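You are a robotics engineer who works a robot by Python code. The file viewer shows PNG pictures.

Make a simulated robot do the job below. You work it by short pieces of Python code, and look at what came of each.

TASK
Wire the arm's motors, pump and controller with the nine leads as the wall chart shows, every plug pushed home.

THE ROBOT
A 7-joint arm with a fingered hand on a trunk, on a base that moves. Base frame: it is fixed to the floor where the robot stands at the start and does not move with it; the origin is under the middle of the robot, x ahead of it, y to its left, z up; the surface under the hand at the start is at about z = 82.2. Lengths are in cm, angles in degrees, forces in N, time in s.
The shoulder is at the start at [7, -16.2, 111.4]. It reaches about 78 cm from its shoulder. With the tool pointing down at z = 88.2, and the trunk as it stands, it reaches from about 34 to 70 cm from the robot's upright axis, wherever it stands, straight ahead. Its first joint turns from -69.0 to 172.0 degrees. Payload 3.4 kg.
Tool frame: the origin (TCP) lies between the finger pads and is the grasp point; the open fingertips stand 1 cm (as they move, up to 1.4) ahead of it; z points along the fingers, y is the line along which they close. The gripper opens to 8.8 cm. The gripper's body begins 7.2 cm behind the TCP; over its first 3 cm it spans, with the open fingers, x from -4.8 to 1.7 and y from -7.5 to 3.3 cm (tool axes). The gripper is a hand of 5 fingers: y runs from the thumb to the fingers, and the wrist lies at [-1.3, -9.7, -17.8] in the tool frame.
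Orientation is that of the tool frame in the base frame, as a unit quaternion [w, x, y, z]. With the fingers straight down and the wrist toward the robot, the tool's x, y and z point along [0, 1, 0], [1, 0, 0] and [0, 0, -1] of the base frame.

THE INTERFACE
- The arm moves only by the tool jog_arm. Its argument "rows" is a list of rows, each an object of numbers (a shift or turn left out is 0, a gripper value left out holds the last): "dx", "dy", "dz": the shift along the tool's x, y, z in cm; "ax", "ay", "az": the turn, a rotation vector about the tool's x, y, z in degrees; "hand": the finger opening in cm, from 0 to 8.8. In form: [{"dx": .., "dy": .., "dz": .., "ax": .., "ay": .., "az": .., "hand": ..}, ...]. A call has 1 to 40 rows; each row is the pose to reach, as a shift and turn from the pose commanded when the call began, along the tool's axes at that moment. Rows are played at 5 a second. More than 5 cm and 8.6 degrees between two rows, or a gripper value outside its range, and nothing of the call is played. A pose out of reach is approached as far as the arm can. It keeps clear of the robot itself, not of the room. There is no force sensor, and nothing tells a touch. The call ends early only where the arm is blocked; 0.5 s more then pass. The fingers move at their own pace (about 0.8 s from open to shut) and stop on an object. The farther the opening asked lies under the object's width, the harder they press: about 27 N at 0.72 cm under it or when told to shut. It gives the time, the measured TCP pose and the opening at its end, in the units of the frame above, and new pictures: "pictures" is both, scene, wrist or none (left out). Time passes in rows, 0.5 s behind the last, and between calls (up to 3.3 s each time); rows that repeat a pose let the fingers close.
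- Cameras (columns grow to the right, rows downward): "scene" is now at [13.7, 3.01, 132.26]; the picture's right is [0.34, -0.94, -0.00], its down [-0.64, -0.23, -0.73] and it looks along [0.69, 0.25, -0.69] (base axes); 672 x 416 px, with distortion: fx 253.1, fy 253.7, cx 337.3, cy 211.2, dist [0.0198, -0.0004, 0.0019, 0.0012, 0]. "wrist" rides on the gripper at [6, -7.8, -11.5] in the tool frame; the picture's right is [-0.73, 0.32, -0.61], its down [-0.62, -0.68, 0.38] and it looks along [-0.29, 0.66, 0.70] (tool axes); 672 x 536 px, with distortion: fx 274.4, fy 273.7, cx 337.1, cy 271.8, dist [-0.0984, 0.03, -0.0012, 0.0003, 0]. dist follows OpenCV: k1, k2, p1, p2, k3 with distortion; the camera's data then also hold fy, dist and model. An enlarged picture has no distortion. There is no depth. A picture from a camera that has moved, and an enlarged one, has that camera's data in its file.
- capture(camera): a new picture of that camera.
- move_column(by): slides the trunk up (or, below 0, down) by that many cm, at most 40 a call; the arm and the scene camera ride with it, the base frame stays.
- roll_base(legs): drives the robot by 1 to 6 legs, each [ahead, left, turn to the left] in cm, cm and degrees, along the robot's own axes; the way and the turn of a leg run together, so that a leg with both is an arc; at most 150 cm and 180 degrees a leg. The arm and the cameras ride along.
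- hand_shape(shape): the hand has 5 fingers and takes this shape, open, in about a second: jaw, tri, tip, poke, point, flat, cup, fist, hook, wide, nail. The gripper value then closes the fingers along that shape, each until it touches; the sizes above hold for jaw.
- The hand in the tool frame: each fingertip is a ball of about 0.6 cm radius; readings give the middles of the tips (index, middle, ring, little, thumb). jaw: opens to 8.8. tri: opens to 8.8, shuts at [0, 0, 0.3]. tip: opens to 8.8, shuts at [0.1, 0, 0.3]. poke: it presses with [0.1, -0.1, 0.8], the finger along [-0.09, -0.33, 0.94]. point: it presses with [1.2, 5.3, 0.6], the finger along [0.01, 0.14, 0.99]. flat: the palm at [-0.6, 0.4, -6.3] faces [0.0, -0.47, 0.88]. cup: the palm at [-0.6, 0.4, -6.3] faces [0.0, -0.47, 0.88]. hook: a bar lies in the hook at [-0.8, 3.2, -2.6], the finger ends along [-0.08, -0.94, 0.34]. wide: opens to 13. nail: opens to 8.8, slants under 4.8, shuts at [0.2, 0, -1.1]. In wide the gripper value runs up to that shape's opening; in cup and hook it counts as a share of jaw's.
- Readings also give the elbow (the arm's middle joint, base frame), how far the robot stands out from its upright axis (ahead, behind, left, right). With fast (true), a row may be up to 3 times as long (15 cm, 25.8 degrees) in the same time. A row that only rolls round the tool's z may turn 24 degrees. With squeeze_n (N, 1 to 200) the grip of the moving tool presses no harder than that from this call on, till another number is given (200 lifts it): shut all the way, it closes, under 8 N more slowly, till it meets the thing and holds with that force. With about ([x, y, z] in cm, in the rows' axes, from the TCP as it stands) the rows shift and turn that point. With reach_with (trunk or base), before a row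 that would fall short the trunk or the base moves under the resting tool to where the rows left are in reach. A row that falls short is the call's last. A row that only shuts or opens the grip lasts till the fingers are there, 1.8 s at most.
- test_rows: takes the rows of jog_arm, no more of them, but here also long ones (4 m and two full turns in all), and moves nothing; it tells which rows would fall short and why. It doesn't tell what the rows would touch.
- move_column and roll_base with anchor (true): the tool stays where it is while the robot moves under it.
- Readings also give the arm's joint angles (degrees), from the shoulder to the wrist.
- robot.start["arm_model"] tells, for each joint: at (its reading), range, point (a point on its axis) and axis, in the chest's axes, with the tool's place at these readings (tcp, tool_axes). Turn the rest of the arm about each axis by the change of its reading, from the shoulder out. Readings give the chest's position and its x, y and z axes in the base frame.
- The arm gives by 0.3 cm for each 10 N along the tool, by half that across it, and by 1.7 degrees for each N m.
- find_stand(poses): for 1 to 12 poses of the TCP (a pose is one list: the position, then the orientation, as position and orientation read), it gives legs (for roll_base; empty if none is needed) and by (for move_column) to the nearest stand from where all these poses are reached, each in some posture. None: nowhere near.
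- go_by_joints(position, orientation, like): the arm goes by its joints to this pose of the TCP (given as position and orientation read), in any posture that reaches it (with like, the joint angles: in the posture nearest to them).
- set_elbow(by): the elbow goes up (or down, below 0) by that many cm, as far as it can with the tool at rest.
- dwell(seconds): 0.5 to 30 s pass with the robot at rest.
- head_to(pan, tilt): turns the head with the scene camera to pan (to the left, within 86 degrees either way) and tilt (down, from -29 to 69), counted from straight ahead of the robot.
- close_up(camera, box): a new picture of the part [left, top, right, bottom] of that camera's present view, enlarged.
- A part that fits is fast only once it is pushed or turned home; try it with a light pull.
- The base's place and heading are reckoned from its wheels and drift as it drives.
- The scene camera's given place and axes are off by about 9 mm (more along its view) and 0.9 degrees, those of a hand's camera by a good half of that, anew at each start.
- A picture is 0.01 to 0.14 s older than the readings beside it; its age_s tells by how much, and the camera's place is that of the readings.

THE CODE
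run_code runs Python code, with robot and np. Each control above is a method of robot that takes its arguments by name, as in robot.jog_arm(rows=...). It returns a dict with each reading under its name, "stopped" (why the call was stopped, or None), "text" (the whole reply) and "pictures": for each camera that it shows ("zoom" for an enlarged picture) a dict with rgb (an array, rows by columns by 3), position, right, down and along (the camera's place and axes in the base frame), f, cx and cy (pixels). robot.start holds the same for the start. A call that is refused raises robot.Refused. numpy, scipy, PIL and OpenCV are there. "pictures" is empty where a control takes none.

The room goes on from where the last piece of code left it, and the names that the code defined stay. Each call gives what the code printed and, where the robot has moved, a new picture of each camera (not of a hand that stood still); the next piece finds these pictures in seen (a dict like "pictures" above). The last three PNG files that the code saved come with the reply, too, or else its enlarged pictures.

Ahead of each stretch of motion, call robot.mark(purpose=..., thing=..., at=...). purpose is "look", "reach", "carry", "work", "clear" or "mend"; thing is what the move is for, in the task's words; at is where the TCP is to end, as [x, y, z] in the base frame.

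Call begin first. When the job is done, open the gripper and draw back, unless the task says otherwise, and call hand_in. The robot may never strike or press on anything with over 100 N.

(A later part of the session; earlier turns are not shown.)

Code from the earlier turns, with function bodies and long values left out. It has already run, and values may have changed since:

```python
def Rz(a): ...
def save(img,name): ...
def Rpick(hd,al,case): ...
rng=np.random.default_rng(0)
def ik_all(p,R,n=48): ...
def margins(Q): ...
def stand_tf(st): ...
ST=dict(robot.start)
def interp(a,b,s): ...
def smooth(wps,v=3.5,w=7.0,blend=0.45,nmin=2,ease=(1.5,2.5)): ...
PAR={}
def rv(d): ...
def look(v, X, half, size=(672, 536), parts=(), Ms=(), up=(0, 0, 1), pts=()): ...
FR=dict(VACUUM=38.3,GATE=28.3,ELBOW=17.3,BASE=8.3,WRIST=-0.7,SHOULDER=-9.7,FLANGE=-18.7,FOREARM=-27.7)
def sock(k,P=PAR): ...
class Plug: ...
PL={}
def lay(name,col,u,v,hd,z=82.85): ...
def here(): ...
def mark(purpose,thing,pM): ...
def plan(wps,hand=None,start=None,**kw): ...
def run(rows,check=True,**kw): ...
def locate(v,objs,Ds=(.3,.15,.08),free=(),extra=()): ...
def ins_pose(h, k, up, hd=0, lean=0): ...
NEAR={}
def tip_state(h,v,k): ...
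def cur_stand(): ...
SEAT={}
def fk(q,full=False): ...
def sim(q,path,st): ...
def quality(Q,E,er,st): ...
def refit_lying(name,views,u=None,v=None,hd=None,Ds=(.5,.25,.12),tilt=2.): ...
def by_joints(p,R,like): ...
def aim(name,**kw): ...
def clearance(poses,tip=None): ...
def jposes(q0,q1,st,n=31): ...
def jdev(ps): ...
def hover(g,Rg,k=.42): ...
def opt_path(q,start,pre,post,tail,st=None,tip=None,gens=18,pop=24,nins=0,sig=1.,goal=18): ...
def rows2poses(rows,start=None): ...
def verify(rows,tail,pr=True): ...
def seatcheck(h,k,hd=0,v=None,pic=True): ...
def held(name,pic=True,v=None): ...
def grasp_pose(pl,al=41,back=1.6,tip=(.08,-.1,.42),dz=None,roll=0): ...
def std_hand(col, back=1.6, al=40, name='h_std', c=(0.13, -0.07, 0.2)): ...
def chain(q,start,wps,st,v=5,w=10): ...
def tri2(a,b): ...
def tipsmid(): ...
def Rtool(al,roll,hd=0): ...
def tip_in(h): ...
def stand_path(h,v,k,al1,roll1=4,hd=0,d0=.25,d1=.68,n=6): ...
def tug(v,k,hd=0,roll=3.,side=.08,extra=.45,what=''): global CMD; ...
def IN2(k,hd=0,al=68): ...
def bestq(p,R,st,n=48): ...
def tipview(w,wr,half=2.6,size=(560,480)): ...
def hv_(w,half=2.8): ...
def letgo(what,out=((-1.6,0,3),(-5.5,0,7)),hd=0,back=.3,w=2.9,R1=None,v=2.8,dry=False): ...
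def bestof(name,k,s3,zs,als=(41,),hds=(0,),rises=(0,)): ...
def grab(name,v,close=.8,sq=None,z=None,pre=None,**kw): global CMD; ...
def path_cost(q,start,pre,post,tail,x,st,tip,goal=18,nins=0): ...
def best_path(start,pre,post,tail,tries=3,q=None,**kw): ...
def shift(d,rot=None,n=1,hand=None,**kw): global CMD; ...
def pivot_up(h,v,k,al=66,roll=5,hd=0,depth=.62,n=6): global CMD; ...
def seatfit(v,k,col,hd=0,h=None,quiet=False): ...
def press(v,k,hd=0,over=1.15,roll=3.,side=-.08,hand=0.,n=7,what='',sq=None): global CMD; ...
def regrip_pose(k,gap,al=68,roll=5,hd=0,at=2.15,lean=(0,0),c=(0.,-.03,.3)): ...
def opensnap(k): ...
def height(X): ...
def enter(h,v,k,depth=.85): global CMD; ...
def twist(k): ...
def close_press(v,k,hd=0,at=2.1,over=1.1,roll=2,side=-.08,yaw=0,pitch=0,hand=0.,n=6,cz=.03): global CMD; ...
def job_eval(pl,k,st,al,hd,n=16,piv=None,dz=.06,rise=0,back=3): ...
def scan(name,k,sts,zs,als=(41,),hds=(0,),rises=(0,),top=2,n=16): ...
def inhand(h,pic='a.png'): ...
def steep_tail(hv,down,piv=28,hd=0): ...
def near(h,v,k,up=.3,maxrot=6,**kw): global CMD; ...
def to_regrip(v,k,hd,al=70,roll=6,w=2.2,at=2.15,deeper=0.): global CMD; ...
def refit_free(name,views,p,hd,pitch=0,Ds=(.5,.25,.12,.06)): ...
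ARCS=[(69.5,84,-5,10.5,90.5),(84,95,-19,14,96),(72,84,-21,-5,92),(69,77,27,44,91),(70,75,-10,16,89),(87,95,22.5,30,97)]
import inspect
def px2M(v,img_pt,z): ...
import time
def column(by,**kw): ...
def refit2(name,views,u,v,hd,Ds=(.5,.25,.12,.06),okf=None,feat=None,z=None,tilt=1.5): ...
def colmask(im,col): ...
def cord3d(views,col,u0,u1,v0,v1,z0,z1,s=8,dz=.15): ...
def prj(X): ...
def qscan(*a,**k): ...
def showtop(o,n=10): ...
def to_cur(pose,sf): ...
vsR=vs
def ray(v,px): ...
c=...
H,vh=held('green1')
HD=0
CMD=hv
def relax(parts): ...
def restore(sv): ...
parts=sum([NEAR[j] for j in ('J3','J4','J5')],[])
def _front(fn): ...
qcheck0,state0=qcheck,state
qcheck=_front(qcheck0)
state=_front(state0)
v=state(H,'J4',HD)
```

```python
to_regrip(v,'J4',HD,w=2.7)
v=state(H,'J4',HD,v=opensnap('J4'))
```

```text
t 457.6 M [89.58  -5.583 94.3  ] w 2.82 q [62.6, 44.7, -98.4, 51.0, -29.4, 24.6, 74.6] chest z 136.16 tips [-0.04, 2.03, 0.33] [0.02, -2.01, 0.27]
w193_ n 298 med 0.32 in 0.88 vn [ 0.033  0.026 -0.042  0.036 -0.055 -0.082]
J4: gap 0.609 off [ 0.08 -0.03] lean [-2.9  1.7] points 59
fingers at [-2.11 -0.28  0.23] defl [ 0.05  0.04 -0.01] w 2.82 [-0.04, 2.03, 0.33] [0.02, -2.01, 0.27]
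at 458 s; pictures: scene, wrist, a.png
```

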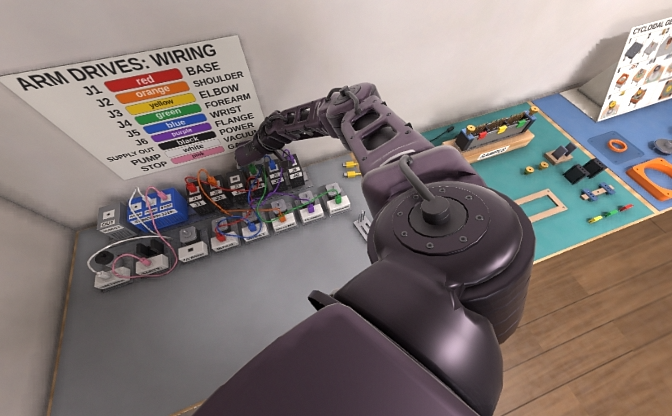

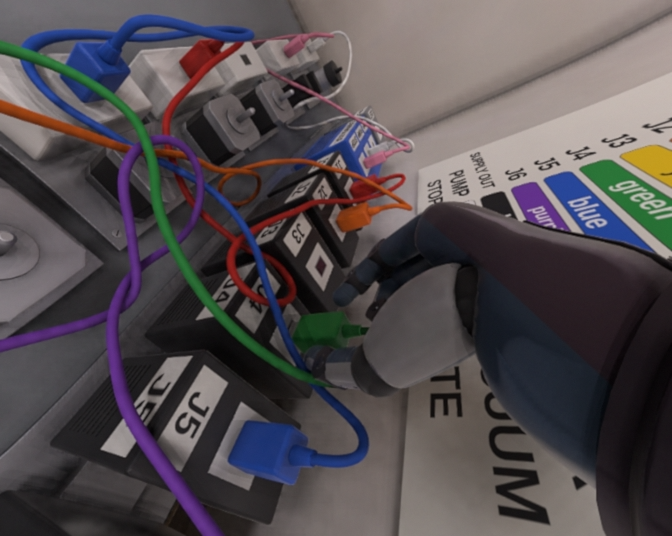

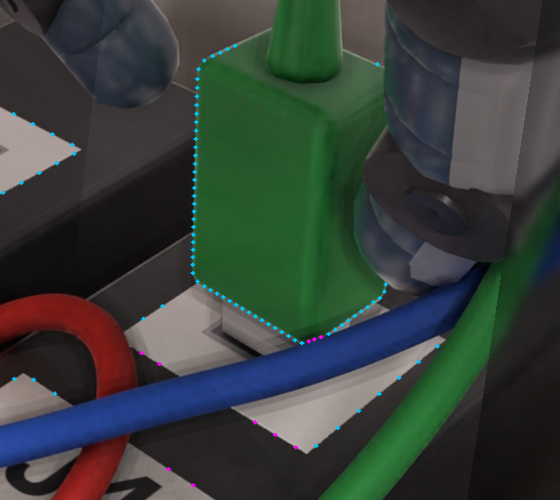

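```python
close_press(v,'J4',HD,over=1.2,side=-.1,cz=0)
v=state(H,'J4',HD)
```

```text
t 460.6 M [89.621 -5.961 93.14 ] w 1.15 q [57.9, 42.9, -91.8, 45.3, -26.1, 28.1, 67.7] chest z 136.22 tips [0.01, 1.4, 0.33] [-0.28, -1.0, 0.18]
w194_ n 270 med 0.34 in 0.90 vn [-0.078 -0.042  0.047  0.026 -0.007 -0.027]
J4: gap -0.021 off [0.006 0.003] lean [0.1 0.7] points 26
fingers at [-1.88 -0.02  0.03] defl [-0.16 -0.09  0.85] w 1.15 [0.01, 1.4, 0.33] [-0.28, -1.0, 0.18]
at 461 s; pictures: scene, wrist, a.png
```

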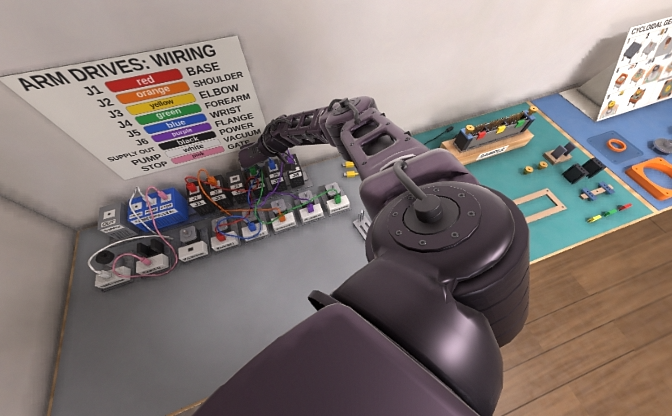

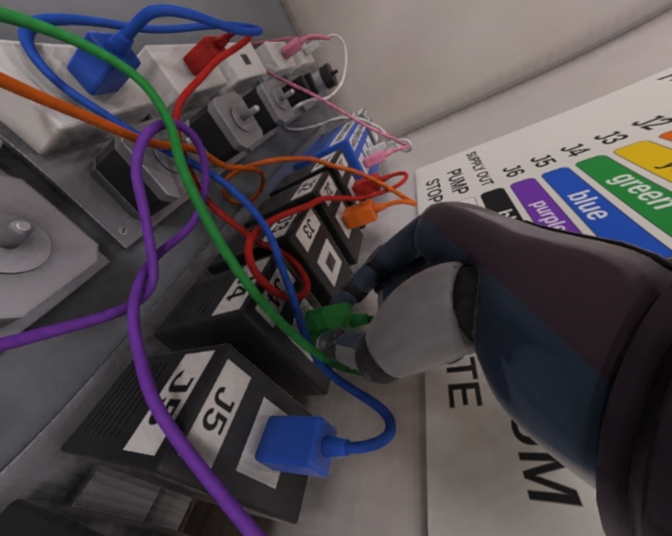

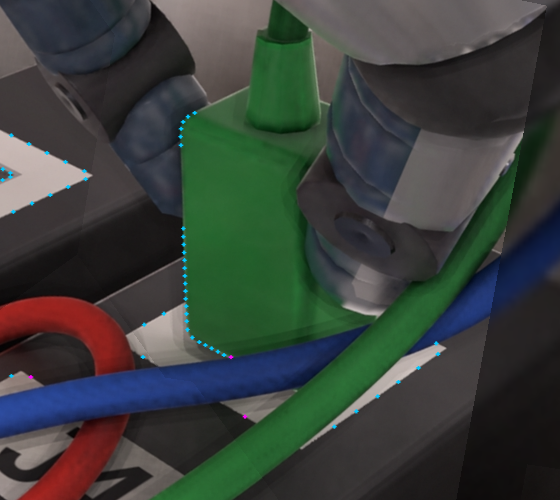

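```python
tug(v,'J4',HD,roll=2,side=.1,extra=.38,what='green')
v=state(H,'J4',HD)
```

```text
t 461.6 M [89.644 -5.885 93.51 ] w 1.12 q [61.0, 44.0, -96.7, 48.9, -28.7, 25.8, 72.7] chest z 136.22 tips [0.12, 1.44, 0.28] [-0.07, -1.06, 0.18]
w195_ n 279 med 0.31 in 0.93 vn [-0.038  0.013 -0.033  0.001 -0.01  -0.064]
J4: gap 0.003 off [0.008 0.001] lean [-0.2  0.1] points 26
fingers at [-2.05 -0.06  0.1 ] defl [-0.05 -0.12 -0.31] w 1.12 [0.12, 1.44, 0.28] [-0.07, -1.06, 0.18]
at 462 s; pictures: scene, wrist, a.png
```

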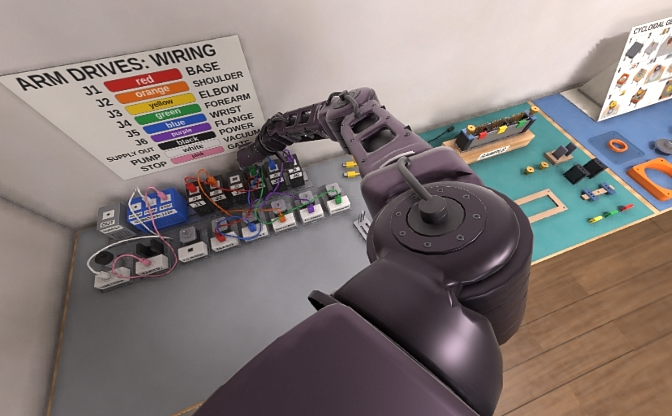

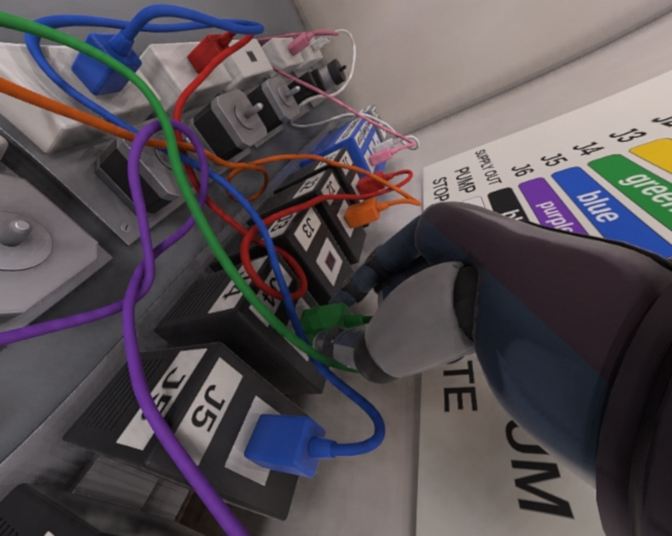

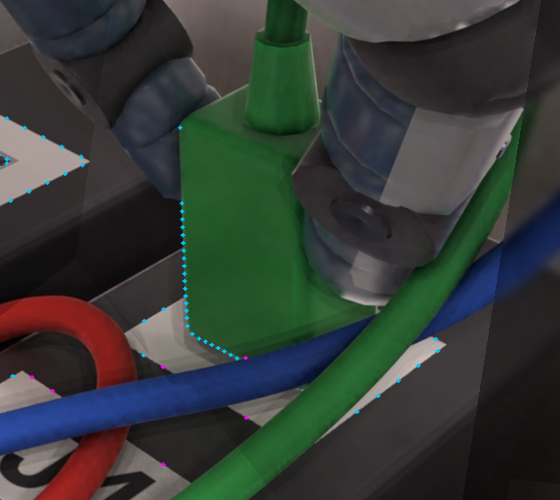

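```python
lay('yellow1','yellow',89.4,-36.5,80,82.91);lay('yellow2','yellow',85.1,-35.2,80,82.91)
M1=refit_lying('yellow1',[vsR],u=89.4,v=-36.5,hd=80);M2=refit_lying('yellow2',[vsR],u=85.1,v=-35.2,hd=78)
save(look(vsR,np.array([87,-37,83.]),5.5,(700,560),Ms=M1+M2,parts=[PL['yellow1'].tip,PL['yellow2'].tip]),'a.png')
save(look(vsR,np.array([89,-80,83.]),9,(800,640)),'b.png')
print({k:PAR[k] for k in PAR if k.startswith('d_')})
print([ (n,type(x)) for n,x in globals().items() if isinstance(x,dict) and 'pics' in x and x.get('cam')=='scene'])
```

```text
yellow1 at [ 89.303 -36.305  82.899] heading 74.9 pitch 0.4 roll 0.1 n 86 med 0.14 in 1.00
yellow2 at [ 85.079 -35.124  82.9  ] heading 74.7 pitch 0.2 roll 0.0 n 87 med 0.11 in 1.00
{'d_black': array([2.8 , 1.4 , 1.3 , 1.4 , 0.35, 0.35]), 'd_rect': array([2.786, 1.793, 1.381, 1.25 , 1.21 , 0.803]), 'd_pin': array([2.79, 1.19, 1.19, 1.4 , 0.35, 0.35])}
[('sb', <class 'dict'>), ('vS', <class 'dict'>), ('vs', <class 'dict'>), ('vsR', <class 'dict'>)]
at 462 s; pictures: a.png, b.png
```

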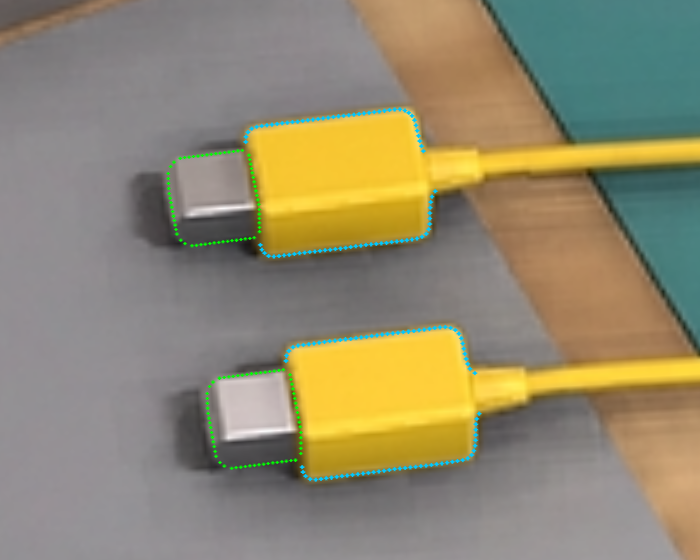

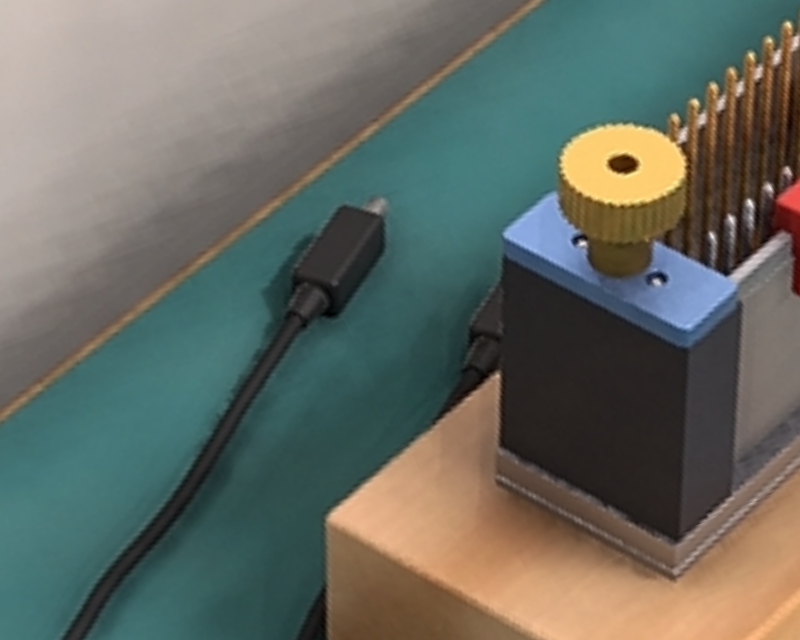

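```python
st=cur_stand();t0=time.time()
for z in (124,128,132,136.2,140):
    s_=st[:3]+(z,);out=[]
    for al in (30,40):
        g,Rg=grasp_pose(PL['yellow2'],al=al,back=1.7,tip=(.08,-.06,.3));out.append(bestq(g,Rg,s_))
    hv=ins_pose(std_hand('yellow',1.7,38,'h_nom'),'ELBOW',1.6,0);out.append(bestq(*hv,s_));out.append(bestq(sock('ELBOW')+[0,0,1],Rtool(70,6,0),s_))
    print(z,*out)
for z in (132,136.2,140):
    s_=st[:3]+(z,);hv=ins_pose(std_hand('yellow',1.7,35,'h_nom'),'J3',1.6,0);print('J3',z,bestq(*hv,s_),bestq(sock('J3')+[0,0,1],Rtool(70,6,0),s_))
print(time.time()-t0)
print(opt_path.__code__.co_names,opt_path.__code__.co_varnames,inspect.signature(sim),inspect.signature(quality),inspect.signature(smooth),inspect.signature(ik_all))
```

```text
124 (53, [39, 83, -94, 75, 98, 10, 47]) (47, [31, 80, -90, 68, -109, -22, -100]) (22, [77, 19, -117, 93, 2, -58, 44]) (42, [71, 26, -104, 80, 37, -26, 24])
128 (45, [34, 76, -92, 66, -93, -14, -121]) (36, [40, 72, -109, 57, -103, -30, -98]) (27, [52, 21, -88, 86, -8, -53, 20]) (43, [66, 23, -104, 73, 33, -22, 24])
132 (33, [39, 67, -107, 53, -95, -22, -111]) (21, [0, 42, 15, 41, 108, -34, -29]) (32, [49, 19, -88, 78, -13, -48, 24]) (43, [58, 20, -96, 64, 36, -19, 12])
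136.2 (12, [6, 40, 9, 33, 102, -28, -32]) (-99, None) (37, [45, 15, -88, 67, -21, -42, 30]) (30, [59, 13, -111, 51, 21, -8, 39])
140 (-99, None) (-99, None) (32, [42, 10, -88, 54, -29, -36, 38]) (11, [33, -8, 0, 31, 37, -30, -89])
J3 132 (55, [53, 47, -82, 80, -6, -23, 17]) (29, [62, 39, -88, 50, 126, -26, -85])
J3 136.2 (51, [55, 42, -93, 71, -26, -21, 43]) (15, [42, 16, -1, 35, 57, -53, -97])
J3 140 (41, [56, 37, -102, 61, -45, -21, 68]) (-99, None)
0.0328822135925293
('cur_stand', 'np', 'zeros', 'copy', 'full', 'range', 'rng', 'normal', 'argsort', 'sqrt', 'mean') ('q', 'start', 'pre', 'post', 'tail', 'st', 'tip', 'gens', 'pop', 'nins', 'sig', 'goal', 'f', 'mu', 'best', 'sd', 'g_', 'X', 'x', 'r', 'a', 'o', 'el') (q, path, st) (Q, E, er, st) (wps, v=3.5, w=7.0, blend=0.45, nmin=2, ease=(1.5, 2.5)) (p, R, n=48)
at 462 s; pictures: none, as the robot has not moved
```

```python
t0=time.time();s3=cur_stand()[:3]
for (u_,v_) in ((57,0),(55,-10),(52,8)):
    out=[]
    for h_ in (-150,-120,-90,-60,0,45,90,120,150,180):
        PL['y_try']=Plug('y_try','yellow',[u_,v_,82.91],Rz(np.radians(h_)))
        b_=max(qscan('y_try','J3',[s3],(131.5,),als=(32,41),hds=(0,)),key=lambda x:x[0]);out.append('%d:%d(%d)'%(h_,b_[0],b_[3]))
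    print((u_,v_),*out)
del PL['y_try'];print(time.time()-t0)
```

```text
(57, 0) -150:0(32) -120:-99(32) -90:-99(32) -60:-99(32) 0:-99(32) 45:-19(41) 90:14(41) 120:24(32) 150:18(41) 180:11(32)
(55, -10) -150:-5(32) -120:5(32) -90:0(32) -60:-99(32) 0:-99(32) 45:-4(32) 90:15(41) 120:24(41) 150:27(41) 180:22(41)
(52, 8) -150:0(32) -120:-99(32) -90:-99(32) -60:-99(32) 0:-99(32) 45:-99(32) 90:9(41) 120:24(32) 150:13(32) 180:12(32)
2.7501633167266846
at 462 s; pictures: none, as the robot has not moved
```

```python
def Rhold(hd,pitch,al=33): return rv(-Rz(np.radians(hd))[:,1]*pitch)@Rpick(hd,al,'A')
print((Rhold(90,30)@np.array([np.cos(np.radians(33)),0,np.sin(np.radians(33))])).round(2))
s3=cur_stand()[:3]
for zc in (131.5,138,145):
  for P_,hds in (((77,-40,149),(75,100)),((62,-12,148),(75,100,120)),((55,6,140),(90,120,150)),((63,-5,115),(120,))):
    out=[]
    for h_ in hds:
        out.append('h%d:'%h_+','.join('%d'%bestq(np.array(P_,float),Rhold(h_,pt),s3+(zc,))[0] for pt in (-30,0,20,40,60)))
    print(zc,P_,*out)
```

```text
[0.   0.87 0.5 ]
131.5 (77, -40, 149) h75:9,11,16,25,30 h100:4,-4,-7,-3,5
131.5 (62, -12, 148) h75:-7,7,11,-99,-99 h100:0,15,19,11,2 h120:5,16,26,23,15
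131.5 (55, 6, 140) h90:0,8,0,-99,-99 h120:7,15,7,-99,-99 h150:14,26,24,20,16
131.5 (63, -5, 115) h120:-99,-99,4,12,19
138 (77, -40, 149) h75:16,17,21,26,26 h100:10,9,3,2,8
138 (62, -12, 148) h75:-3,8,-99,-99,-99 h100:7,13,8,1,-99 h120:11,21,18,14,10
138 (55, 6, 140) h90:4,3,-99,-99,-99 h120:13,5,-99,-99,-99 h150:17,17,16,16,15
138 (63, -5, 115) h120:-99,1,10,20,30
145 (77, -40, 149) h75:22,20,23,23,23 h100:17,13,11,6,7
145 (62, -12, 148) h75:3,-99,-99,-99,-99 h100:6,1,-99,-99,-99 h120:8,9,9,8,7
145 (55, 6, 140) h90:13,-99,-99,-99,-99 h120:7,-99,-99,-99,-99 h150:7,9,12,14,17
145 (63, -5, 115) h120:1,9,19,31,43
at 462 s; pictures: none, as the robot has not moved
```

```python
AL=33;S5=cur_stand()[:3]+(131.5,)
g,Rg=grasp_pose(PL['yellow2'],al=AL,back=1.7,tip=(.08,-.06,.3));g[2]=83.14
Hn=std_hand('yellow',1.7,AL,'h_nom');hv=ins_pose(Hn,'ELBOW',1.6,0,lean=1);tailE=steep_tail(hv,4.1,70-AL,0)[:6]
def Rh3(x,al=AL): return rv(Rz(np.radians(x[0]))[:,0]*x[2])@Rhold(x[0],x[1],al)
X0=np.array([[80,10,0],[80,35,0],[110,25,0],[140,5,0],[150,-25,0]],float)
PP=[np.array(p_,float) for p_ in ((81,-39,112),(76,-39,142),(70,-20,145),(54,1,141),(64,-6,118))]
def wps_of(x): return [(g+[0,0,6],Rg)]+[(p_,Rh3(a)) for p_,a in zip(PP,x)]+[(hv[0]+[-4,-4,7],hv[1]),hv]
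def ang(Ra,Rb): return np.degrees(np.arccos(np.clip((np.trace(Ra.T@Rb)-1)/2,-1,1)))
def cost(x,q):
    w=wps_of(x);Q,m,ix,ps=chain(q,(g,Rg),w+tailE,S5,8,16);rot=sum(ang(a[1],b_[1]) for a,b_ in zip(w[:-1],w[1:]))
    pen=max(0,abs(x[3,0]-145)-20)*.5+max(0,abs(x[3,1]-5)-25)*.5+np.maximum(0,abs(x[:4,2])-15).sum()*.3+np.maximum(0,-x[:3,1]-15).sum()*.3
    return -min(m.min(),22)+rot*.04+pen+np.abs(np.diff(Q,axis=0)).sum()*.004,m.min(),Q,w
Rs,o=stand_tf(S5);Q0,E0=ik_all(Rs.T@(g-o),Rs.T@Rg,24);m0=np.minimum(margins(Q0),Q0[:,3]-20)
t0=time.time();c=[(cost(X0,q)[:2],q) for q,mm in zip(Q0,m0) if mm>15];print(len(c),time.time()-t0)
for a,q in sorted(c,key=lambda a:a[0][0]): print(np.round(a,1),q.round())
```

```text
Traceback (most recent call last):
  File "code410", line 14, in <module>
    t0=time.time();c=[(cost(X0,q)[:2],q) for q,mm in zip(Q0,m0) if mm>15];print(len(c),time.time()-t0)
                       ~~~~^^^^^^
  File "code410", line 10, in cost
    w=wps_of(x);Q,m,ix,ps=chain(q,(g,Rg),w+tailE,S5,8,16);rot=sum(ang(a[1],b_[1]) for a,b_ in zip(w[:-1],w[1:]))
                          ~~~~~^^^^^^^^^^^^^^^^^^^^^^^^^^
  File "code204", line 5, in chain
    Q,E,er=sim(q,ps,st);return Q,quality(Q,E,er,st),ix,ps
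           ~~~^^^^^^^^^
ValueError: operands could not be broadcast together with shapes (7,) (3,3)
at 462 s; pictures: none, as the robot has not moved
```

```python
import types
def gnames(f,seen=None):
    seen=set() if seen is None else seen;out=set()
    def walk(c):
        import dis
        for i in dis.get_instructions(c):
            if i.opname=='LOAD_GLOBAL': out.add(i.argval)
        for k in c.co_consts:
            if isinstance(k,types.CodeType): walk(k)
    walk(f.__code__);res={}
    for n in out:
        if n in seen or n not in globals(): continue
        seen.add(n);x=globals()[n]
        if isinstance(x,types.FunctionType): res.update(gnames(x,seen))
        elif not isinstance(x,types.ModuleType): res[n]=f.__name__
    return res
for n,f in gnames(sim).items(): print(n,f,type(globals()[n]).__name__,np.shape(globals()[n]) if isinstance(globals()[n],np.ndarray) else '')
PROT={}
for n,f in list(globals().items()):
    if isinstance(f,types.FunctionType) and f.__globals__ is globals(): PROT.update(gnames(f))
print(sorted(PROT.items()))
```

```text
_I fk ndarray (3, 3)
PT fk ndarray (7, 3)
AX fk ndarray (7, 3)
_K2 fk list 
TCP0 fk ndarray (3,)
Q0 fk ndarray (96, 7)
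TR0 fk ndarray (3, 3)
_K fk list 
[('ALLSP', 'relocate'), ('ARCS', 'height'), ('AX', 'fk'), ('BK', 'nearby'), ('CMD', 'state'), ('COL', 'colfeat'), ('Cc', 'prj'), ('ConvexHull', 'outline'), ('DOWN', 'Rpick'), ('D_', 'prj'), ('EL0', 'ik_all'), ('FR', 'sock'), ('H', 'tie'), ('H5', 'onmat5'), ('HE_R', 'tool2n'), ('HE_t', 'tool2n'), ('HM28', 'aim'), ('HMB', 'handmask'), ('HMC', 'handmask'), ('HMI', 'handmask'), ('HP', 'clearance'), ('K', 'prj'), ('LOG', 'upd'), ('NEAR', 'seatcheck'), ('NV', 'snap'), ('PAR', 'seatfit'), ('PL', 'scan'), ('PP', 'wps_of'), ('PRI', 'solve'), ('PT', 'fk'), ('Plug', 'seated'), ('Q0', 'fk'), ('R00', 'ik_all'), ('RNG', 'margin'), ('RNG2', 'margins'), ('ROUND', 'seatfit'), ('RSEAT', 'seatfit'), ('RT', 'T2B'), ('Rg', 'wps_of'), ('Rot', 'seglen'), ('Rw', 'prj'), ('S0', 'ray_full'), ('S5', 'cost'), ('SEAT', 'state'), ('SG', 'box'), ('SH', 'ik_all'), ('SOFT', 'seatfit'), ('ST', 'handmask'), ('STAND', 'snap'), ('TCP0', 'fk'), ('TH', 'stand_M'), ('TR0', 'fk'), ('VD', 'regview'), ('VIEWS', 'snap'), ('W0', 'ray_full'), ('WR0', 'ik_all'), ('WT', 'ik_all'), ('X0', 'opt_carry'), ('XHI', 'carry_eval'), ('XLO', 'opt_carry'), ('_I', 'fk'), ('_K', 'fk'), ('_K2', 'fk'), ('_d', 'ik_all'), ('_i', 'ik_all'), ('_q4', 'ik_all'), ('g', 'wps_of'), ('hv', 'wps_of'), ('o_', 'prj'), ('rng', 'opt_path'), ('robot', 'zoom'), ('tailE', 'cost'), ('v', 'onmat')]
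at 462 s; pictures: none, as the robot has not moved
```

```python
import dis
def uses(f):
    out=set()
    def walk(c):
        for i in dis.get_instructions(c):
            if i.opname=='LOAD_GLOBAL': out.add(i.argval)
        for k in c.co_consts:
            if isinstance(k,types.CodeType): walk(k)
    walk(f.__code__);return out
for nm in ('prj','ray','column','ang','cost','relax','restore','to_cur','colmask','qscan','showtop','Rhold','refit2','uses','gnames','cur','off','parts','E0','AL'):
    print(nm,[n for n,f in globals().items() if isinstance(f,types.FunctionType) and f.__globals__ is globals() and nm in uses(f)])
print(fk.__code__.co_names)
at=np.array(robot.start['arm_model']['at'],float)
for cand in (at,np.radians(at)):
    Q0=cand;Q_,E_,er=sim(ST['joint angles'],[here()],cur_stand());print(Q_.round(1),er,ST['joint angles'])
```

```text
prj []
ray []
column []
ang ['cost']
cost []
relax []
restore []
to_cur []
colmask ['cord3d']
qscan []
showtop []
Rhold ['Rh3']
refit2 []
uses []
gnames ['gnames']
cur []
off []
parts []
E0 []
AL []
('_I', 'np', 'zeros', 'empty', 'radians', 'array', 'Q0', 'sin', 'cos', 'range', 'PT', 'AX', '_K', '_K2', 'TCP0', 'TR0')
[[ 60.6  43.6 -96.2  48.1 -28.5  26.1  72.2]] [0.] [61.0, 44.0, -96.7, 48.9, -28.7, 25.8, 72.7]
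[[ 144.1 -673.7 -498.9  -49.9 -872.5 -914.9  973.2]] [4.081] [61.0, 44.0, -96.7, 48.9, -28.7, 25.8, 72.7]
at 462 s; pictures: none, as the robot has not moved
```

```python
Q0=at.copy();XY0=X0.copy()
Qg,Eg=ik_all(Rs.T@(g-o),Rs.T@Rg,24);m0=np.minimum(margins(Qg),Qg[:,3]-20)
t0=time.time();c=[(cost(XY0,q)[:2],q) for q,mm in zip(Qg,m0) if mm>15];print(len(c),time.time()-t0)
for a,q in sorted(c,key=lambda a:a[0][0]): print(np.round(a,1),q.round())
```

```text
20 1.2380800247192383
[ 51.9 -38.5] [ 30.  68. -93.  52.  72.  21.  78.]
[ 51.9 -38.5] [  30.   68.  -93.   52. -108.  -21. -102.]
[ 52.6 -38.6] [  9.  26.  54.  52.  52. -52. -22.]
[ 53.4 -40.4] [  4.  30.  43.  52.  62. -46. -17.]
[ 56.  -43.2] [ -1.  35.  32.  52.  72. -40. -13.]
[ 57.5 -44.1] [ 15.  23.  66.  52.  42. -58. -28.]
[ 58.1 -44.5] [  45.   66. -121.   52.   88.   28.   75.]
[ 59.2 -45.6] [  45.   66. -121.   52.  -92.  -28. -105.]
[ 60.2 -47.5] [ -4.  40.  20.  52.  84. -33. -10.]
[ 66.7 -53.9] [ -6.  46.   8.  52.  97. -26. -10.]
[ 79.7 -66.1] [ -6.  52.  -6.  52. 115. -19. -16.]
[101.4 -87.3] [ 14.  67. -65.  52.  48.  15.  89.]
[101.5 -87.3] [  14.   67.  -65.   52. -132.  -15.  -91.]
[109.3 -95.6] [ 21.  21.  77.  52.  32. -62. -34.]
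[109.3 -95.6] [  21.   21.   77.   52. -148.   62.  146.]
[109.6 -96.2] [  15.   23.   66.   52. -138.   58.  152.]
[110.5 -97.2] [ 27.  20.  89.  52.  22. -65. -41.]
[ 227.1 -213. ] [  3.  63. -41.  52.   8.  12. 116.]
[ 231.6 -217. ] [ -3.  58. -22.  52. 144. -13. -32.]
[ 231.6 -217. ] [ -3.  58. -22.  52. -36.  13. 148.]
at 462 s; pictures: none, as the robot has not moved
```

```python
def cem(f,mu,sd,gens=14,pop=26,el=6):
    mu=np.array(mu,float);sd=np.array(sd,float)*np.ones_like(mu);best=(f(mu),mu.copy())
    for i in range(gens):
        Xs=mu+sd*rng.normal(size=(pop,)+mu.shape);Xs[0]=best[1];r=[f(x) for x in Xs];o_r=np.argsort([a[0] for a in r])
        if r[o_r[0]][0]<best[0][0]: best=(r[o_r[0]],Xs[o_r[0]].copy())
        E_=Xs[o_r[:el]];sd=.6*sd+.4*np.sqrt(((E_-mu)**2).mean(0));mu=E_.mean(0)
    return best
t0=time.time();RES=[]
for q in ([30,68,-93,52,72,21,78],[30,68,-93,52,-108,-21,-102],[4,30,43,52,62,-46,-17]):
    r,x=cem(lambda x:cost(x,np.array(q,float)),XY0,np.array([25,25,12.]));RES.append((r,x,q));print(round(r[0],1),round(r[1]),x.round().tolist(),time.time()-t0)
    print(r[2][::3].round().astype(int).tolist())
```

```text
11.5 6 [[78.0, -5.0, 1.0], [58.0, 50.0, -8.0], [102.0, 65.0, 2.0], [140.0, 16.0, -0.0], [165.0, -1.0, -9.0]] 16.454986333847046
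[[30, 68, -93, 52, 72, 21, 78], [42, 105, -82, 96, 101, -5, 43], [73, 128, -79, 110, 129, -21, 30], [85, 131, -66, 118, 145, -21, 45], [91, 109, -62, 126, 150, -33, 47], [95, 59, -44, 129, 111, -68, 80], [59, 76, -44, 126, 118, -56, 16], [54, 63, -57, 127, 73, -54, 10], [47, 36, -74, 118, 5, -67, 12], [43, 18, -80, 78, -20, -49, 18], [47, 20, -81, 74, 3, -36, 16], [56, 21, -92, 65, 40, -20, 7]]
41.4 -23 [[57.0, 32.0, -1.0], [43.0, 50.0, 7.0], [112.0, 60.0, -2.0], [147.0, 20.0, 2.0], [122.0, -37.0, 23.0]] 31.763558864593506
[[30, 68, -93, 52, -108, -21, -102], [27, 103, -85, 97, -79, -31, -115], [33, 136, -78, 122, -66, -31, -99], [75, 137, -60, 124, -76, 16, -82], [113, 114, -79, 116, -39, 42, -125], [119, 93, -83, 123, -37, 48, -132], [123, 65, -87, 126, -57, 62, -120], [117, 54, -107, 129, -89, 83, -110], [102, 32, -120, 128, -137, 78, -110], [86, 14, -137, 105, -181, 72, -117], [71, 5, -138, 72, -187, 56, -112], [76, 14, -131, 72, -183, 25, -102]]
22.7 -4 [[64.0, 37.0, 1.0], [77.0, 75.0, 1.0], [80.0, 61.0, 11.0], [152.0, -7.0, -8.0], [148.0, -14.0, -40.0]] 47.690821170806885
[[4, 30, 43, 52, 62, -46, -17], [-8, 29, 61, 91, 70, -67, 19], [-4, 38, 77, 103, 89, -77, 52], [2, 50, 75, 118, 93, -73, 89], [0, 67, 62, 137, 91, -67, 109], [2, 89, 47, 134, 112, -52, 74], [-14, 126, 56, 126, 137, -44, 37], [-14, 80, 22, 148, 74, -32, 36], [12, 51, -25, 139, 30, -49, 11], [25, 20, -55, 105, -17, -60, -12], [27, 10, -54, 72, -28, -37, -2], [38, 18, -60, 72, 22, -35, -13]]
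at 462 s; pictures: none, as the robot has not moved
```

```python
def wps_of2(x):
    o3=x[:15].reshape(5,3);u3,u4,u5,v5,L6,z6=x[15:21]
    P5=np.array([u5,v5,141.]);d=np.radians(o3[3,0]-180);P6=P5+[L6*np.cos(d),L6*np.sin(d),0];P6[2]=z6
    Ps=[np.array([(85+u3)/2,-39,112]),np.array([u3,-39,142]),np.array([u4,-20,145.5]),P5,P6]
    return [(g+[0,0,6],Rg)]+[(p_,Rh3(a)) for p_,a in zip(Ps,o3)]+[(hv[0]+[-4,-4,7],hv[1]),hv]
def bnd(x,lo,hi): return max(0,lo-x)+max(0,x-hi)
def cost2(x,q):
    w=wps_of2(x);Q,m,ix,ps=chain(q,(g,Rg),w+tailE,S5,8,16);rot=sum(ang(a[1],b_[1]) for a,b_ in zip(w[:-1],w[1:]));o3=x[:15].reshape(5,3)
    pen=bnd(o3[3,0],120,170)*.5+bnd(o3[3,1],-20,55)*.5+np.maximum(0,abs(o3[:4,2])-15).sum()*.3+np.maximum(0,-o3[:3,1]-15).sum()*.3
    pen+=2*(bnd(x[15],75,84)+bnd(x[16],68,76)+bnd(x[17],50,58)+bnd(x[18],-12,10)+bnd(x[19],10,16)+bnd(x[20],114,126))
    return -min(m.min(),20)+rot*.04+pen+np.abs(np.diff(Q,axis=0)).sum()*.004,m.min(),Q,w,m
t0=time.time();q=np.array(RES[0][2],float);mu=np.r_[RES[0][1].ravel(),78,72,56,1,13,119]
r,x=cem(lambda x:cost2(x,q),mu,np.r_[np.tile([12,12,6.],5),2,2,2,5,1.5,3],gens=26,pop=30);print(round(r[0],1),round(r[1]),x.round().tolist(),time.time()-t0)
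print(r[4].round());print(r[2][::3].round().astype(int).tolist());XYB=x
```

```text
-1.5 18 [67.0, 6.0, 2.0, 63.0, 47.0, -7.0, 91.0, 52.0, 8.0, 145.0, 29.0, -4.0, 155.0, 13.0, -21.0, 82.0, 74.0, 57.0, 7.0, 12.0, 117.0] 49.93271803855896
[37. 43. 45. 44. 35. 29. 26. 24. 25. 26. 26. 25. 23. 20. 19. 20. 18. 22. 22. 26. 28. 30. 27. 24. 23. 20. 18. 19. 24. 24. 22. 25. 30. 35. 39. 39.]
[[30, 68, -93, 52, 72, 21, 78], [35, 103, -79, 94, 102, 2, 52], [74, 121, -78, 103, 125, -21, 39], [76, 121, -58, 107, 135, -27, 52], [66, 108, -39, 121, 137, -31, 65], [71, 60, -27, 124, 106, -59, 78], [50, 56, -29, 122, 107, -55, 38], [32, 56, -29, 114, 99, -51, -4], [37, 43, -47, 121, 40, -57, 4], [32, 24, -65, 105, -16, -62, -2], [33, 13, -65, 72, -27, -41, 8], [44, 20, -70, 72, 22, -33, -3]]
at 462 s; pictures: none, as the robot has not moved
```

```python
def cost3(x,q):
    r=cost2(x,q);return (r[0]+.5*max(0,x[18]+4)+.6*max(0,x[17]-53)+.1*abs(x[9]-138),)+r[1:]
t0=time.time();mu=XYB.copy();mu[18]=0
r,x=cem(lambda x:cost3(x,q),mu,np.r_[np.tile([8,8,5.],5),1.5,1.5,2,4,1.5,3],gens=26,pop=30);print(round(r[0],1),round(r[1]),x.round().tolist(),time.time()-t0)
print(r[4].round());print(r[2][::3].round().astype(int).tolist());XYC=x
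for (u_,v_) in ((58,6),(56,-4)):
    out=[]
    for h_ in (110,130,150,170,-170):
        PL['y_try']=Plug('y_try','yellow',[u_,v_,82.91],Rz(np.radians(h_)))
        b_=max(qscan('y_try','J3',[s3],(128,131.5,134),als=(25,32,41),hds=(0,)),key=lambda x:x[0]);out.append('%d:%d(z%d a%d)'%(h_,b_[0],b_[2],b_[3]))
    print((u_,v_),*out)
del PL['y_try']
```

```text
2.0 18 [63.0, 9.0, 1.0, 64.0, 41.0, -6.0, 104.0, 44.0, 10.0, 149.0, 30.0, -3.0, 164.0, 10.0, -22.0, 81.0, 73.0, 56.0, -2.0, 11.0, 116.0] 35.07004499435425
[37. 43. 39. 43. 32. 27. 24. 23. 23. 25. 21. 20. 18. 21. 22. 19. 18. 20. 24. 24. 29. 24. 20. 19. 21. 18. 19. 24. 23. 22. 25. 29. 34. 39. 39.]
[[30, 68, -93, 52, 72, 21, 78], [31, 104, -78, 96, 118, 8, 39], [65, 123, -74, 105, 127, -16, 40], [70, 121, -51, 102, 139, -38, 46], [64, 102, -32, 111, 146, -53, 51], [73, 67, -29, 125, 128, -61, 59], [23, 78, -19, 118, 140, -53, -12], [31, 66, -35, 120, 98, -47, -16], [35, 42, -53, 123, 24, -60, 0], [32, 20, -64, 93, -18, -54, 0], [35, 15, -64, 74, -11, -39, 4], [48, 21, -74, 68, 42, -28, -10]]
(58, 6) 110:28(z134 a32) 130:32(z134 a25) 150:25(z134 a41) 170:22(z134 a32) -170:17(z128 a25)
(56, -4) 110:24(z134 a32) 130:31(z134 a41) 150:25(z128 a32) 170:25(z128 a32) -170:21(z128 a25)
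at 462 s; pictures: none, as the robot has not moved
```

```python
letgo('green plug in J4',out=((-.5,0,3),(-1.2,0,6.5),(-4,-1.5,10)),hd=0,w=2.9)
dzc=cur_stand()[3]-131.5
p=hover(g,Rg,.33);pc=p+[0,0,dzc];st=cur_stand();Rs,o=stand_tf(st);Q,E=ik_all(Rs.T@(pc-o),Rs.T@Rg,144);print(p)
ARCS.append((72,80,-30,-10,93));ARCS.append((76,92,-20,-4,99))
for like in ([30,78,-90,72,80,15,70],[40,78,-100,72,80,15,70]):
    i=np.abs(Q-like).sum(1).argmin();ps=jposes(np.array(ST['joint angles']),Q[i],st);c=clearance(ps);print(Q[i].round(),margins(Q[i:i+1]).round(),'clear',c.min().round(1),'dev,len,sink',np.round(jdev(ps),1),[x[0].round().tolist() for x in ps[::max(1,len(ps)//6)]])
tl=[(pc-[0,0,0],Rg)]
b=best_path(here(),[],[(pc+[-.5,3,4],Rg),(pc,Rg)],tl,nins=1,tries=1);print(b[3].round()[::2])
```

```text
margin 23.0 [  89.   59. -124.   84.  -40.   13.   98.] every row is in reach
t 464.3 M [ 85.764  -7.354 103.51 ] w 2.9 q [88.8, 59.3, -123.6, 83.7, -40.5, 13.2, 97.9] chest z 136.18 tips [0.04, 2.01, 0.27] [0.04, -2.17, 0.4]
[ 82.038 -36.715  88.001]
[ 30.  81. -91.  75.  96.  19.  50.] [56.] clear -5.2 dev,len,sink [ 5.3 33.9  0. ] [[86.0, -8.0, 104.0], [83.0, -10.0, 100.0], [82.0, -13.0, 98.0], [81.0, -17.0, 96.0], [81.0, -22.0, 94.0], [82.0, -29.0, 93.0], [82.0, -37.0, 93.0]]
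[  38.   81. -102.   75.   98.   20.   51.] [45.] clear -4.9 dev,len,sink [ 5.1 33.6  0. ] [[86.0, -8.0, 104.0], [83.0, -10.0, 100.0], [82.0, -13.0, 98.0], [81.0, -17.0, 96.0], [81.0, -22.0, 94.0], [82.0, -29.0, 93.0], [82.0, -37.0, 93.0]]
12.8 25 5.3 [ -7.  78. -44.  75.  88.  10.  49.] [[84.0, -10.0, 108.0], [83.0, -23.0, 104.0], [82.0, -34.0, 97.0], [82.0, -37.0, 93.0]]
[[  88.   59. -123.   83.  -40.   13.   98.]
 [  79.   67. -109.   86.  -25.   15.  100.]
 [  55.   77.  -85.   90.   -0.   13.   91.]
 [   9.   84.  -50.   89.   53.   19.   55.]
 [  -3.   86.  -47.   90.   99.   17.   31.]
 [  -7.   78.  -44.   75.   88.   10.   49.]]
at 464 s; pictures: scene, wrist
```

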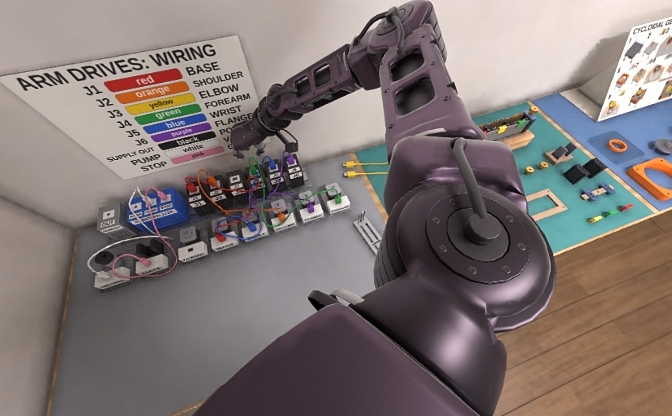

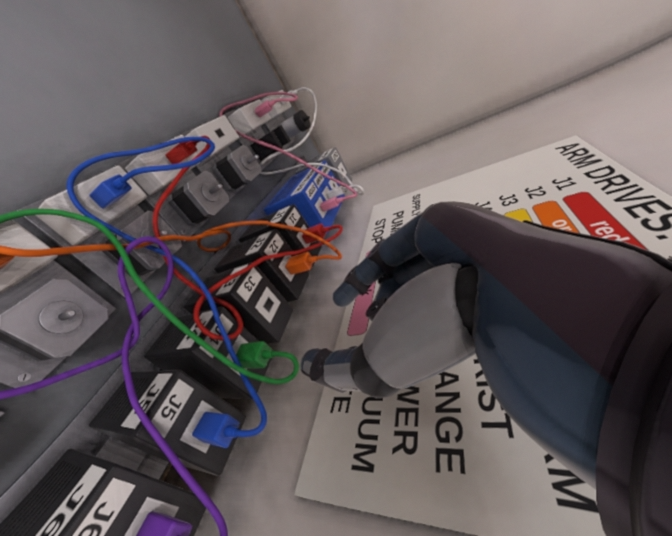

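```python
rows=plan(b[4],v=3.2,w=7);ok=verify(rows,tl)
ps=rows2poses(rows);fine=[]
for a,b_ in zip([here()]+ps[:-1],ps): fine+=[interp(a,b_,.5),b_]
qe=sim(ST['joint angles'],fine,cur_stand())[0][-1]
qg=sim(qe,[interp((p,Rg),(g,Rg),s_) for s_ in (.25,.5,.75,1)],S5)[0][-1];print(qg.round())
r=cost2(XYC,qg);print(r[0],r[1],r[4].round(),r[2][::3].round().astype(int).tolist())
for zz in (6,9):
    Q,E=ik_all(Rs.T@(pc+[0,0,zz]-o),Rs.T@Rg,144);i=np.abs(Q-[40,85,-100,80,80,15,70]).sum(1).argmin();ps=jposes(np.array(ST['joint angles']),Q[i],st);c=clearance(ps);print(Q[i].round(),c.min().round(1))
```

```text
[  88.   60. -122.   83.  -39.   14.   98.]
   [  81.   66. -111.   85.  -27.   15.  100.]
   [ 69.  72. -98.  89. -13.  13.  99.]
   [ 33.  80. -66.  90.  23.  15.  74.]
   [  9.  85. -54.  89.  64.  20.  49.]
   [  3.  87. -55.  90.  99.  17.  31.]
   [  1.  83. -55.  82. 112.  13.  30.]
end [  0.  79. -54.  75.  91.  12.  49.] margin 25.0 max step 8.0
every row is in reach
[ 19.  67. -73.  52.  56.  17.  84.]
70.11912130762965 -53.280506334185134 [ 37.  43.  28.  39.  27.  19.  11.   5.  -0.  -4.  -7.  -9. -10. -10. -11. -13.  -5.   3.  10.  17.  16.  19.  -5. -26. -33. -39. -43. -47. -50. -53. -51.
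 -49. -47. -43. -46.] [[19, 67, -73, 52, 56, 17, 84], [-4, 108, -55, 96, 108, 19, 59], [13, 136, -66, 105, 79, 32, 110], [12, 151, -61, 102, 66, 54, 144], [7, 157, -42, 111, 57, 70, 150], [2, 160, -13, 125, 57, 67, 129], [-27, 137, -12, 118, 45, 57, 86], [-47, 128, 12, 120, 50, 19, 50], [-99, 133, 70, 123, 12, -48, 45], [-113, 160, 65, 92, -9, -63, 44], [-117, 164, 66, 74, -9, -45, 50], [-109, 161, 62, 68, 18, -14, 51]]
[ 18.  91. -73.  87. 107.  13.  39.] -2.4
[ 49.  95. -99.  91. 116.   9.  28.] 1.0
at 464 s; pictures: scene, wrist
```

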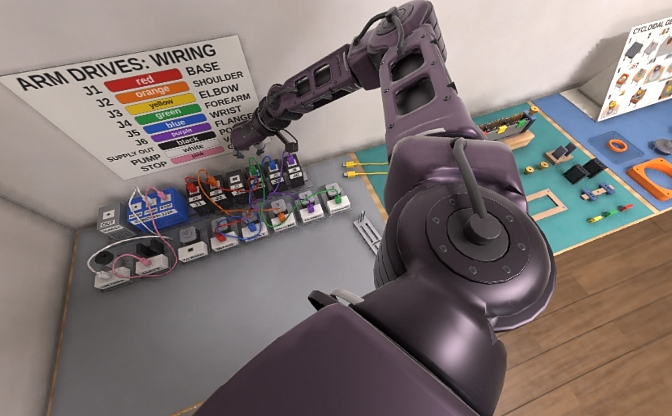

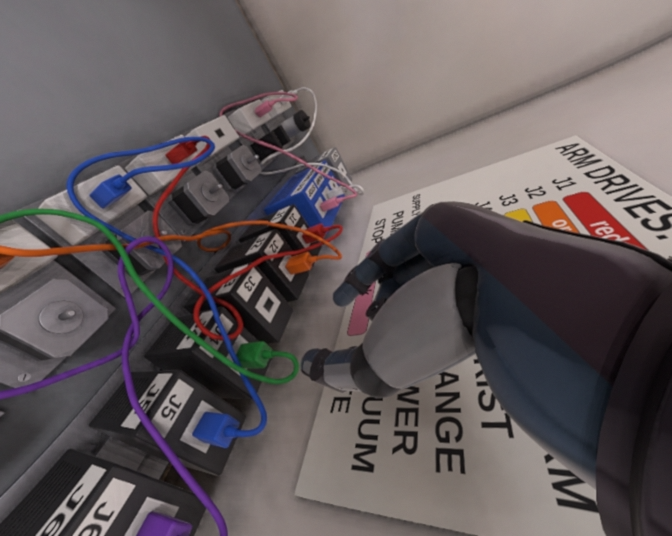

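```python
for zz in (9,11,13):
  Q,E=ik_all(Rs.T@(pc+[0,0,zz]-o),Rs.T@Rg,288)
  for like in ([40,95,-90,91,116,9,28],[55,95,-105,91,116,9,28],[70,92,-120,91,116,9,28]):
    i=np.abs(Q-like).sum(1).argmin();ps=jposes(np.array(ST['joint angles']),Q[i],st);c=clearance(ps)
    top=(p+[0,0,zz],Rg);qg=sim(Q[i],[interp(top,(g,Rg),s_) for s_ in np.arange(1,11)/10],S5)[0][-1];r=cost2(XYC,qg)
    print(zz,Q[i].round(),'clear',c.min().round(1),np.round(jdev(ps),1),qg.round(),round(r[1]))
```

```text
9 [ 40.  95. -91.  91. 114.  10.  31.] clear 0.3 [ 3.5 31.   1.5] [  35.   68. -102.   52.   78.   23.   76.] -2
9 [  57.   95. -107.   91.  118.    8.   26.] clear 1.6 [ 1.7 30.1  0.4] [  45.   66. -121.   52.   88.   28.   75.] -39
9 [  65.   96. -114.   91.  121.    7.   22.] clear 2.2 [ 1.  29.9  0.1] [  49.   65. -130.   52.   93.   31.   75.] -2
11 [ 38.  98. -87.  94. 121.   8.  25.] clear 1.2 [ 3.2 30.9  2.5] [  35.   68. -103.   52.   78.   24.   76.] 0
11 [ 50.  98. -97.  94. 128.   6.  15.] clear 2.2 [ 1.9 30.2  1.5] [  45.   66. -121.   52.   89.   29.   75.] -39
11 [ 50.  98. -97.  94. 128.   6.  15.] clear 2.2 [ 1.9 30.2  1.5] [  45.   66. -121.   52.   89.   29.   75.] -39
13 [ 29. 101. -77.  96. 122.   7.  25.] clear 1.3 [ 3.9 31.6  2.5] [ 31.  68. -95.  52.  74.  22.  77.] 16
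13 [ 29. 101. -77.  96. 122.   7.  25.] clear 1.3 [ 3.9 31.6  2.5] [ 31.  68. -95.  52.  74.  22.  77.] 16
13 [ 29. 101. -77.  96. 122.   7.  25.] clear 1.3 [ 3.9 31.6  2.5] [ 31.  68. -95.  52.  74.  22.  77.] 16
at 464 s; pictures: none, as the robot has not moved
```

```python
zz=11.5;Q,E=ik_all(Rs.T@(pc+[0,0,zz]-o),Rs.T@Rg,288);i=np.abs(Q-[35,99,-84,94,121,8,25]).sum(1).argmin();ps=jposes(np.array(ST['joint angles']),Q[i],st);print(Q[i].round(),clearance(ps).min())
mark('reach','yellow lead plug for ELBOW',p);by_joints(pc+[0,0,zz],Rg,Q[i]);column(-dzc)
run(plan([(p,Rg)],v=3.));CMD=(p,Rg)
va=aim('yellow2')
```

```text
[ 32.  99. -82.  95. 120.   8.  27.] 0.9981886620776663
t 468.3 M [ 81.972 -36.74  104.23 ] w 2.9 q [30.8, 99.0, -80.5, 94.8, 119.3, 8.3, 27.4] chest z 136.21 tips [0.04, 2.01, 0.27] [0.04, -2.17, 0.4]
t 469.5 M [ 82.052 -36.65   99.65 ] w 2.9 q [28.2, 99.1, -78.4, 95.0, 118.9, 8.7, 28.2] chest z 131.65 tips [0.04, 2.01, 0.27] [0.04, -2.17, 0.4]
t 471.7 M [ 81.989 -36.787  87.86 ] w 2.9 q [24.9, 80.8, -85.1, 74.5, 95.7, 17.5, 49.9] chest z 131.65 tips [0.04, 2.01, 0.27] [0.04, -2.17, 0.4]
yellow2 at [ 85.094 -35.046  82.898] heading 74.6 pitch 0.3 roll 0.1 n 75 med 0.17 in 1.00
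at 472 s; pictures: scene, wrist, a.png
```

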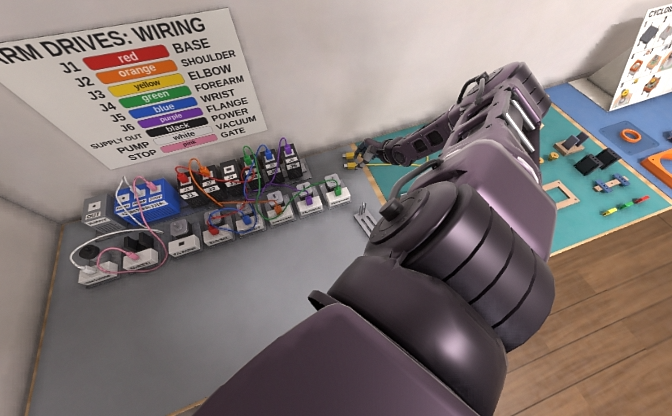

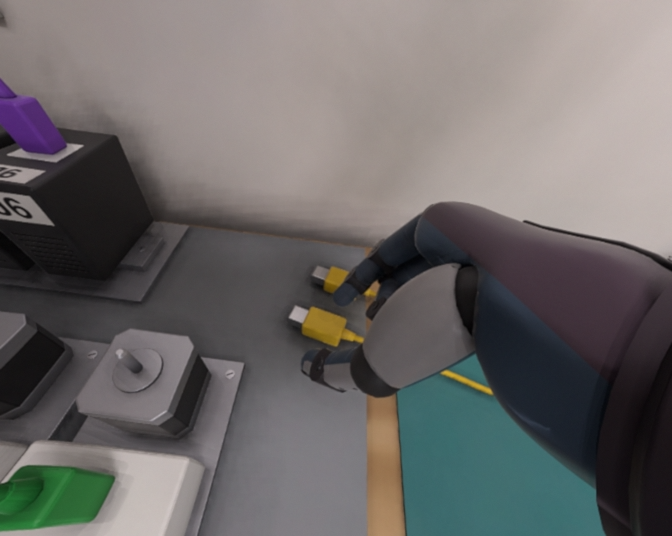

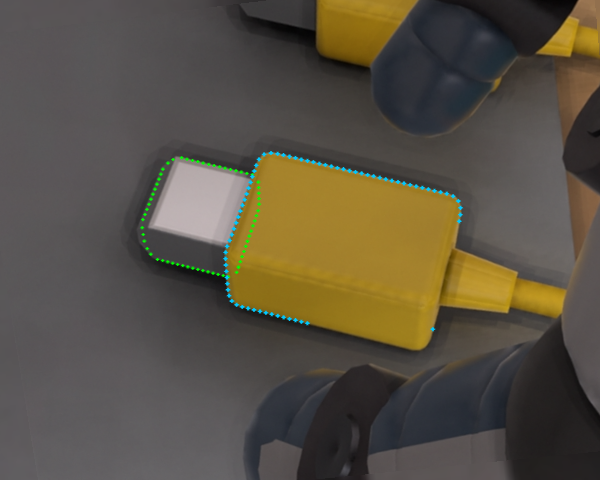

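```python
g,Rg=grab('yellow2',va,close=.7,sq=18,z=83.14,al=AL,back=1.75,tip=(.08,-.06,.3))
H,vh=held('yellow2');p_,Rp=H.local();print('fingers',Rp.T@(tipsmid()-p_))
S5=cur_stand();hv=ins_pose(H,'ELBOW',1.6,0,lean=1);tailE=steep_tail(hv,4.1,70-AL,0)[:6];g,Rg=here()
q=np.array(ST['joint angles']);r=cost2(XYC,q);print(r[0],r[1],r[4].round())
```

```text
t 474.4 M [ 84.639 -36.877  83.18 ] w 1.83 q [28.1, 68.3, -89.7, 53.5, 73.2, 19.8, 75.0] chest z 131.65 tips [0.09, 1.28, 0.28] [0.05, -1.3, 0.1]
in hand: pinch [ 0.195 -0.067  0.329] tip [ 2.587 -0.182  1.875] axis [ 0.839 -0.041  0.542] alpha 32.9 wide [-0.044 -0.999 -0.007] sd [0.012 0.017 0.025 1.176 0.536 0.779]
w197_ n 56 med 0.21 in 1.00 vn [0. 0. 0. 0. 0. 0.]
fingers [-1.783 -0.05   0.048]
-1.9221948616125957 18.33987839588798 [37. 43. 38. 43. 32. 28. 24. 23. 23. 25. 21. 20. 18. 21. 22. 19. 18. 21. 25. 23. 29. 24. 20. 19. 22. 19. 20. 23. 22. 21. 24. 29. 34. 38. 40.]
at 474 s; pictures: scene, wrist, a.png
```

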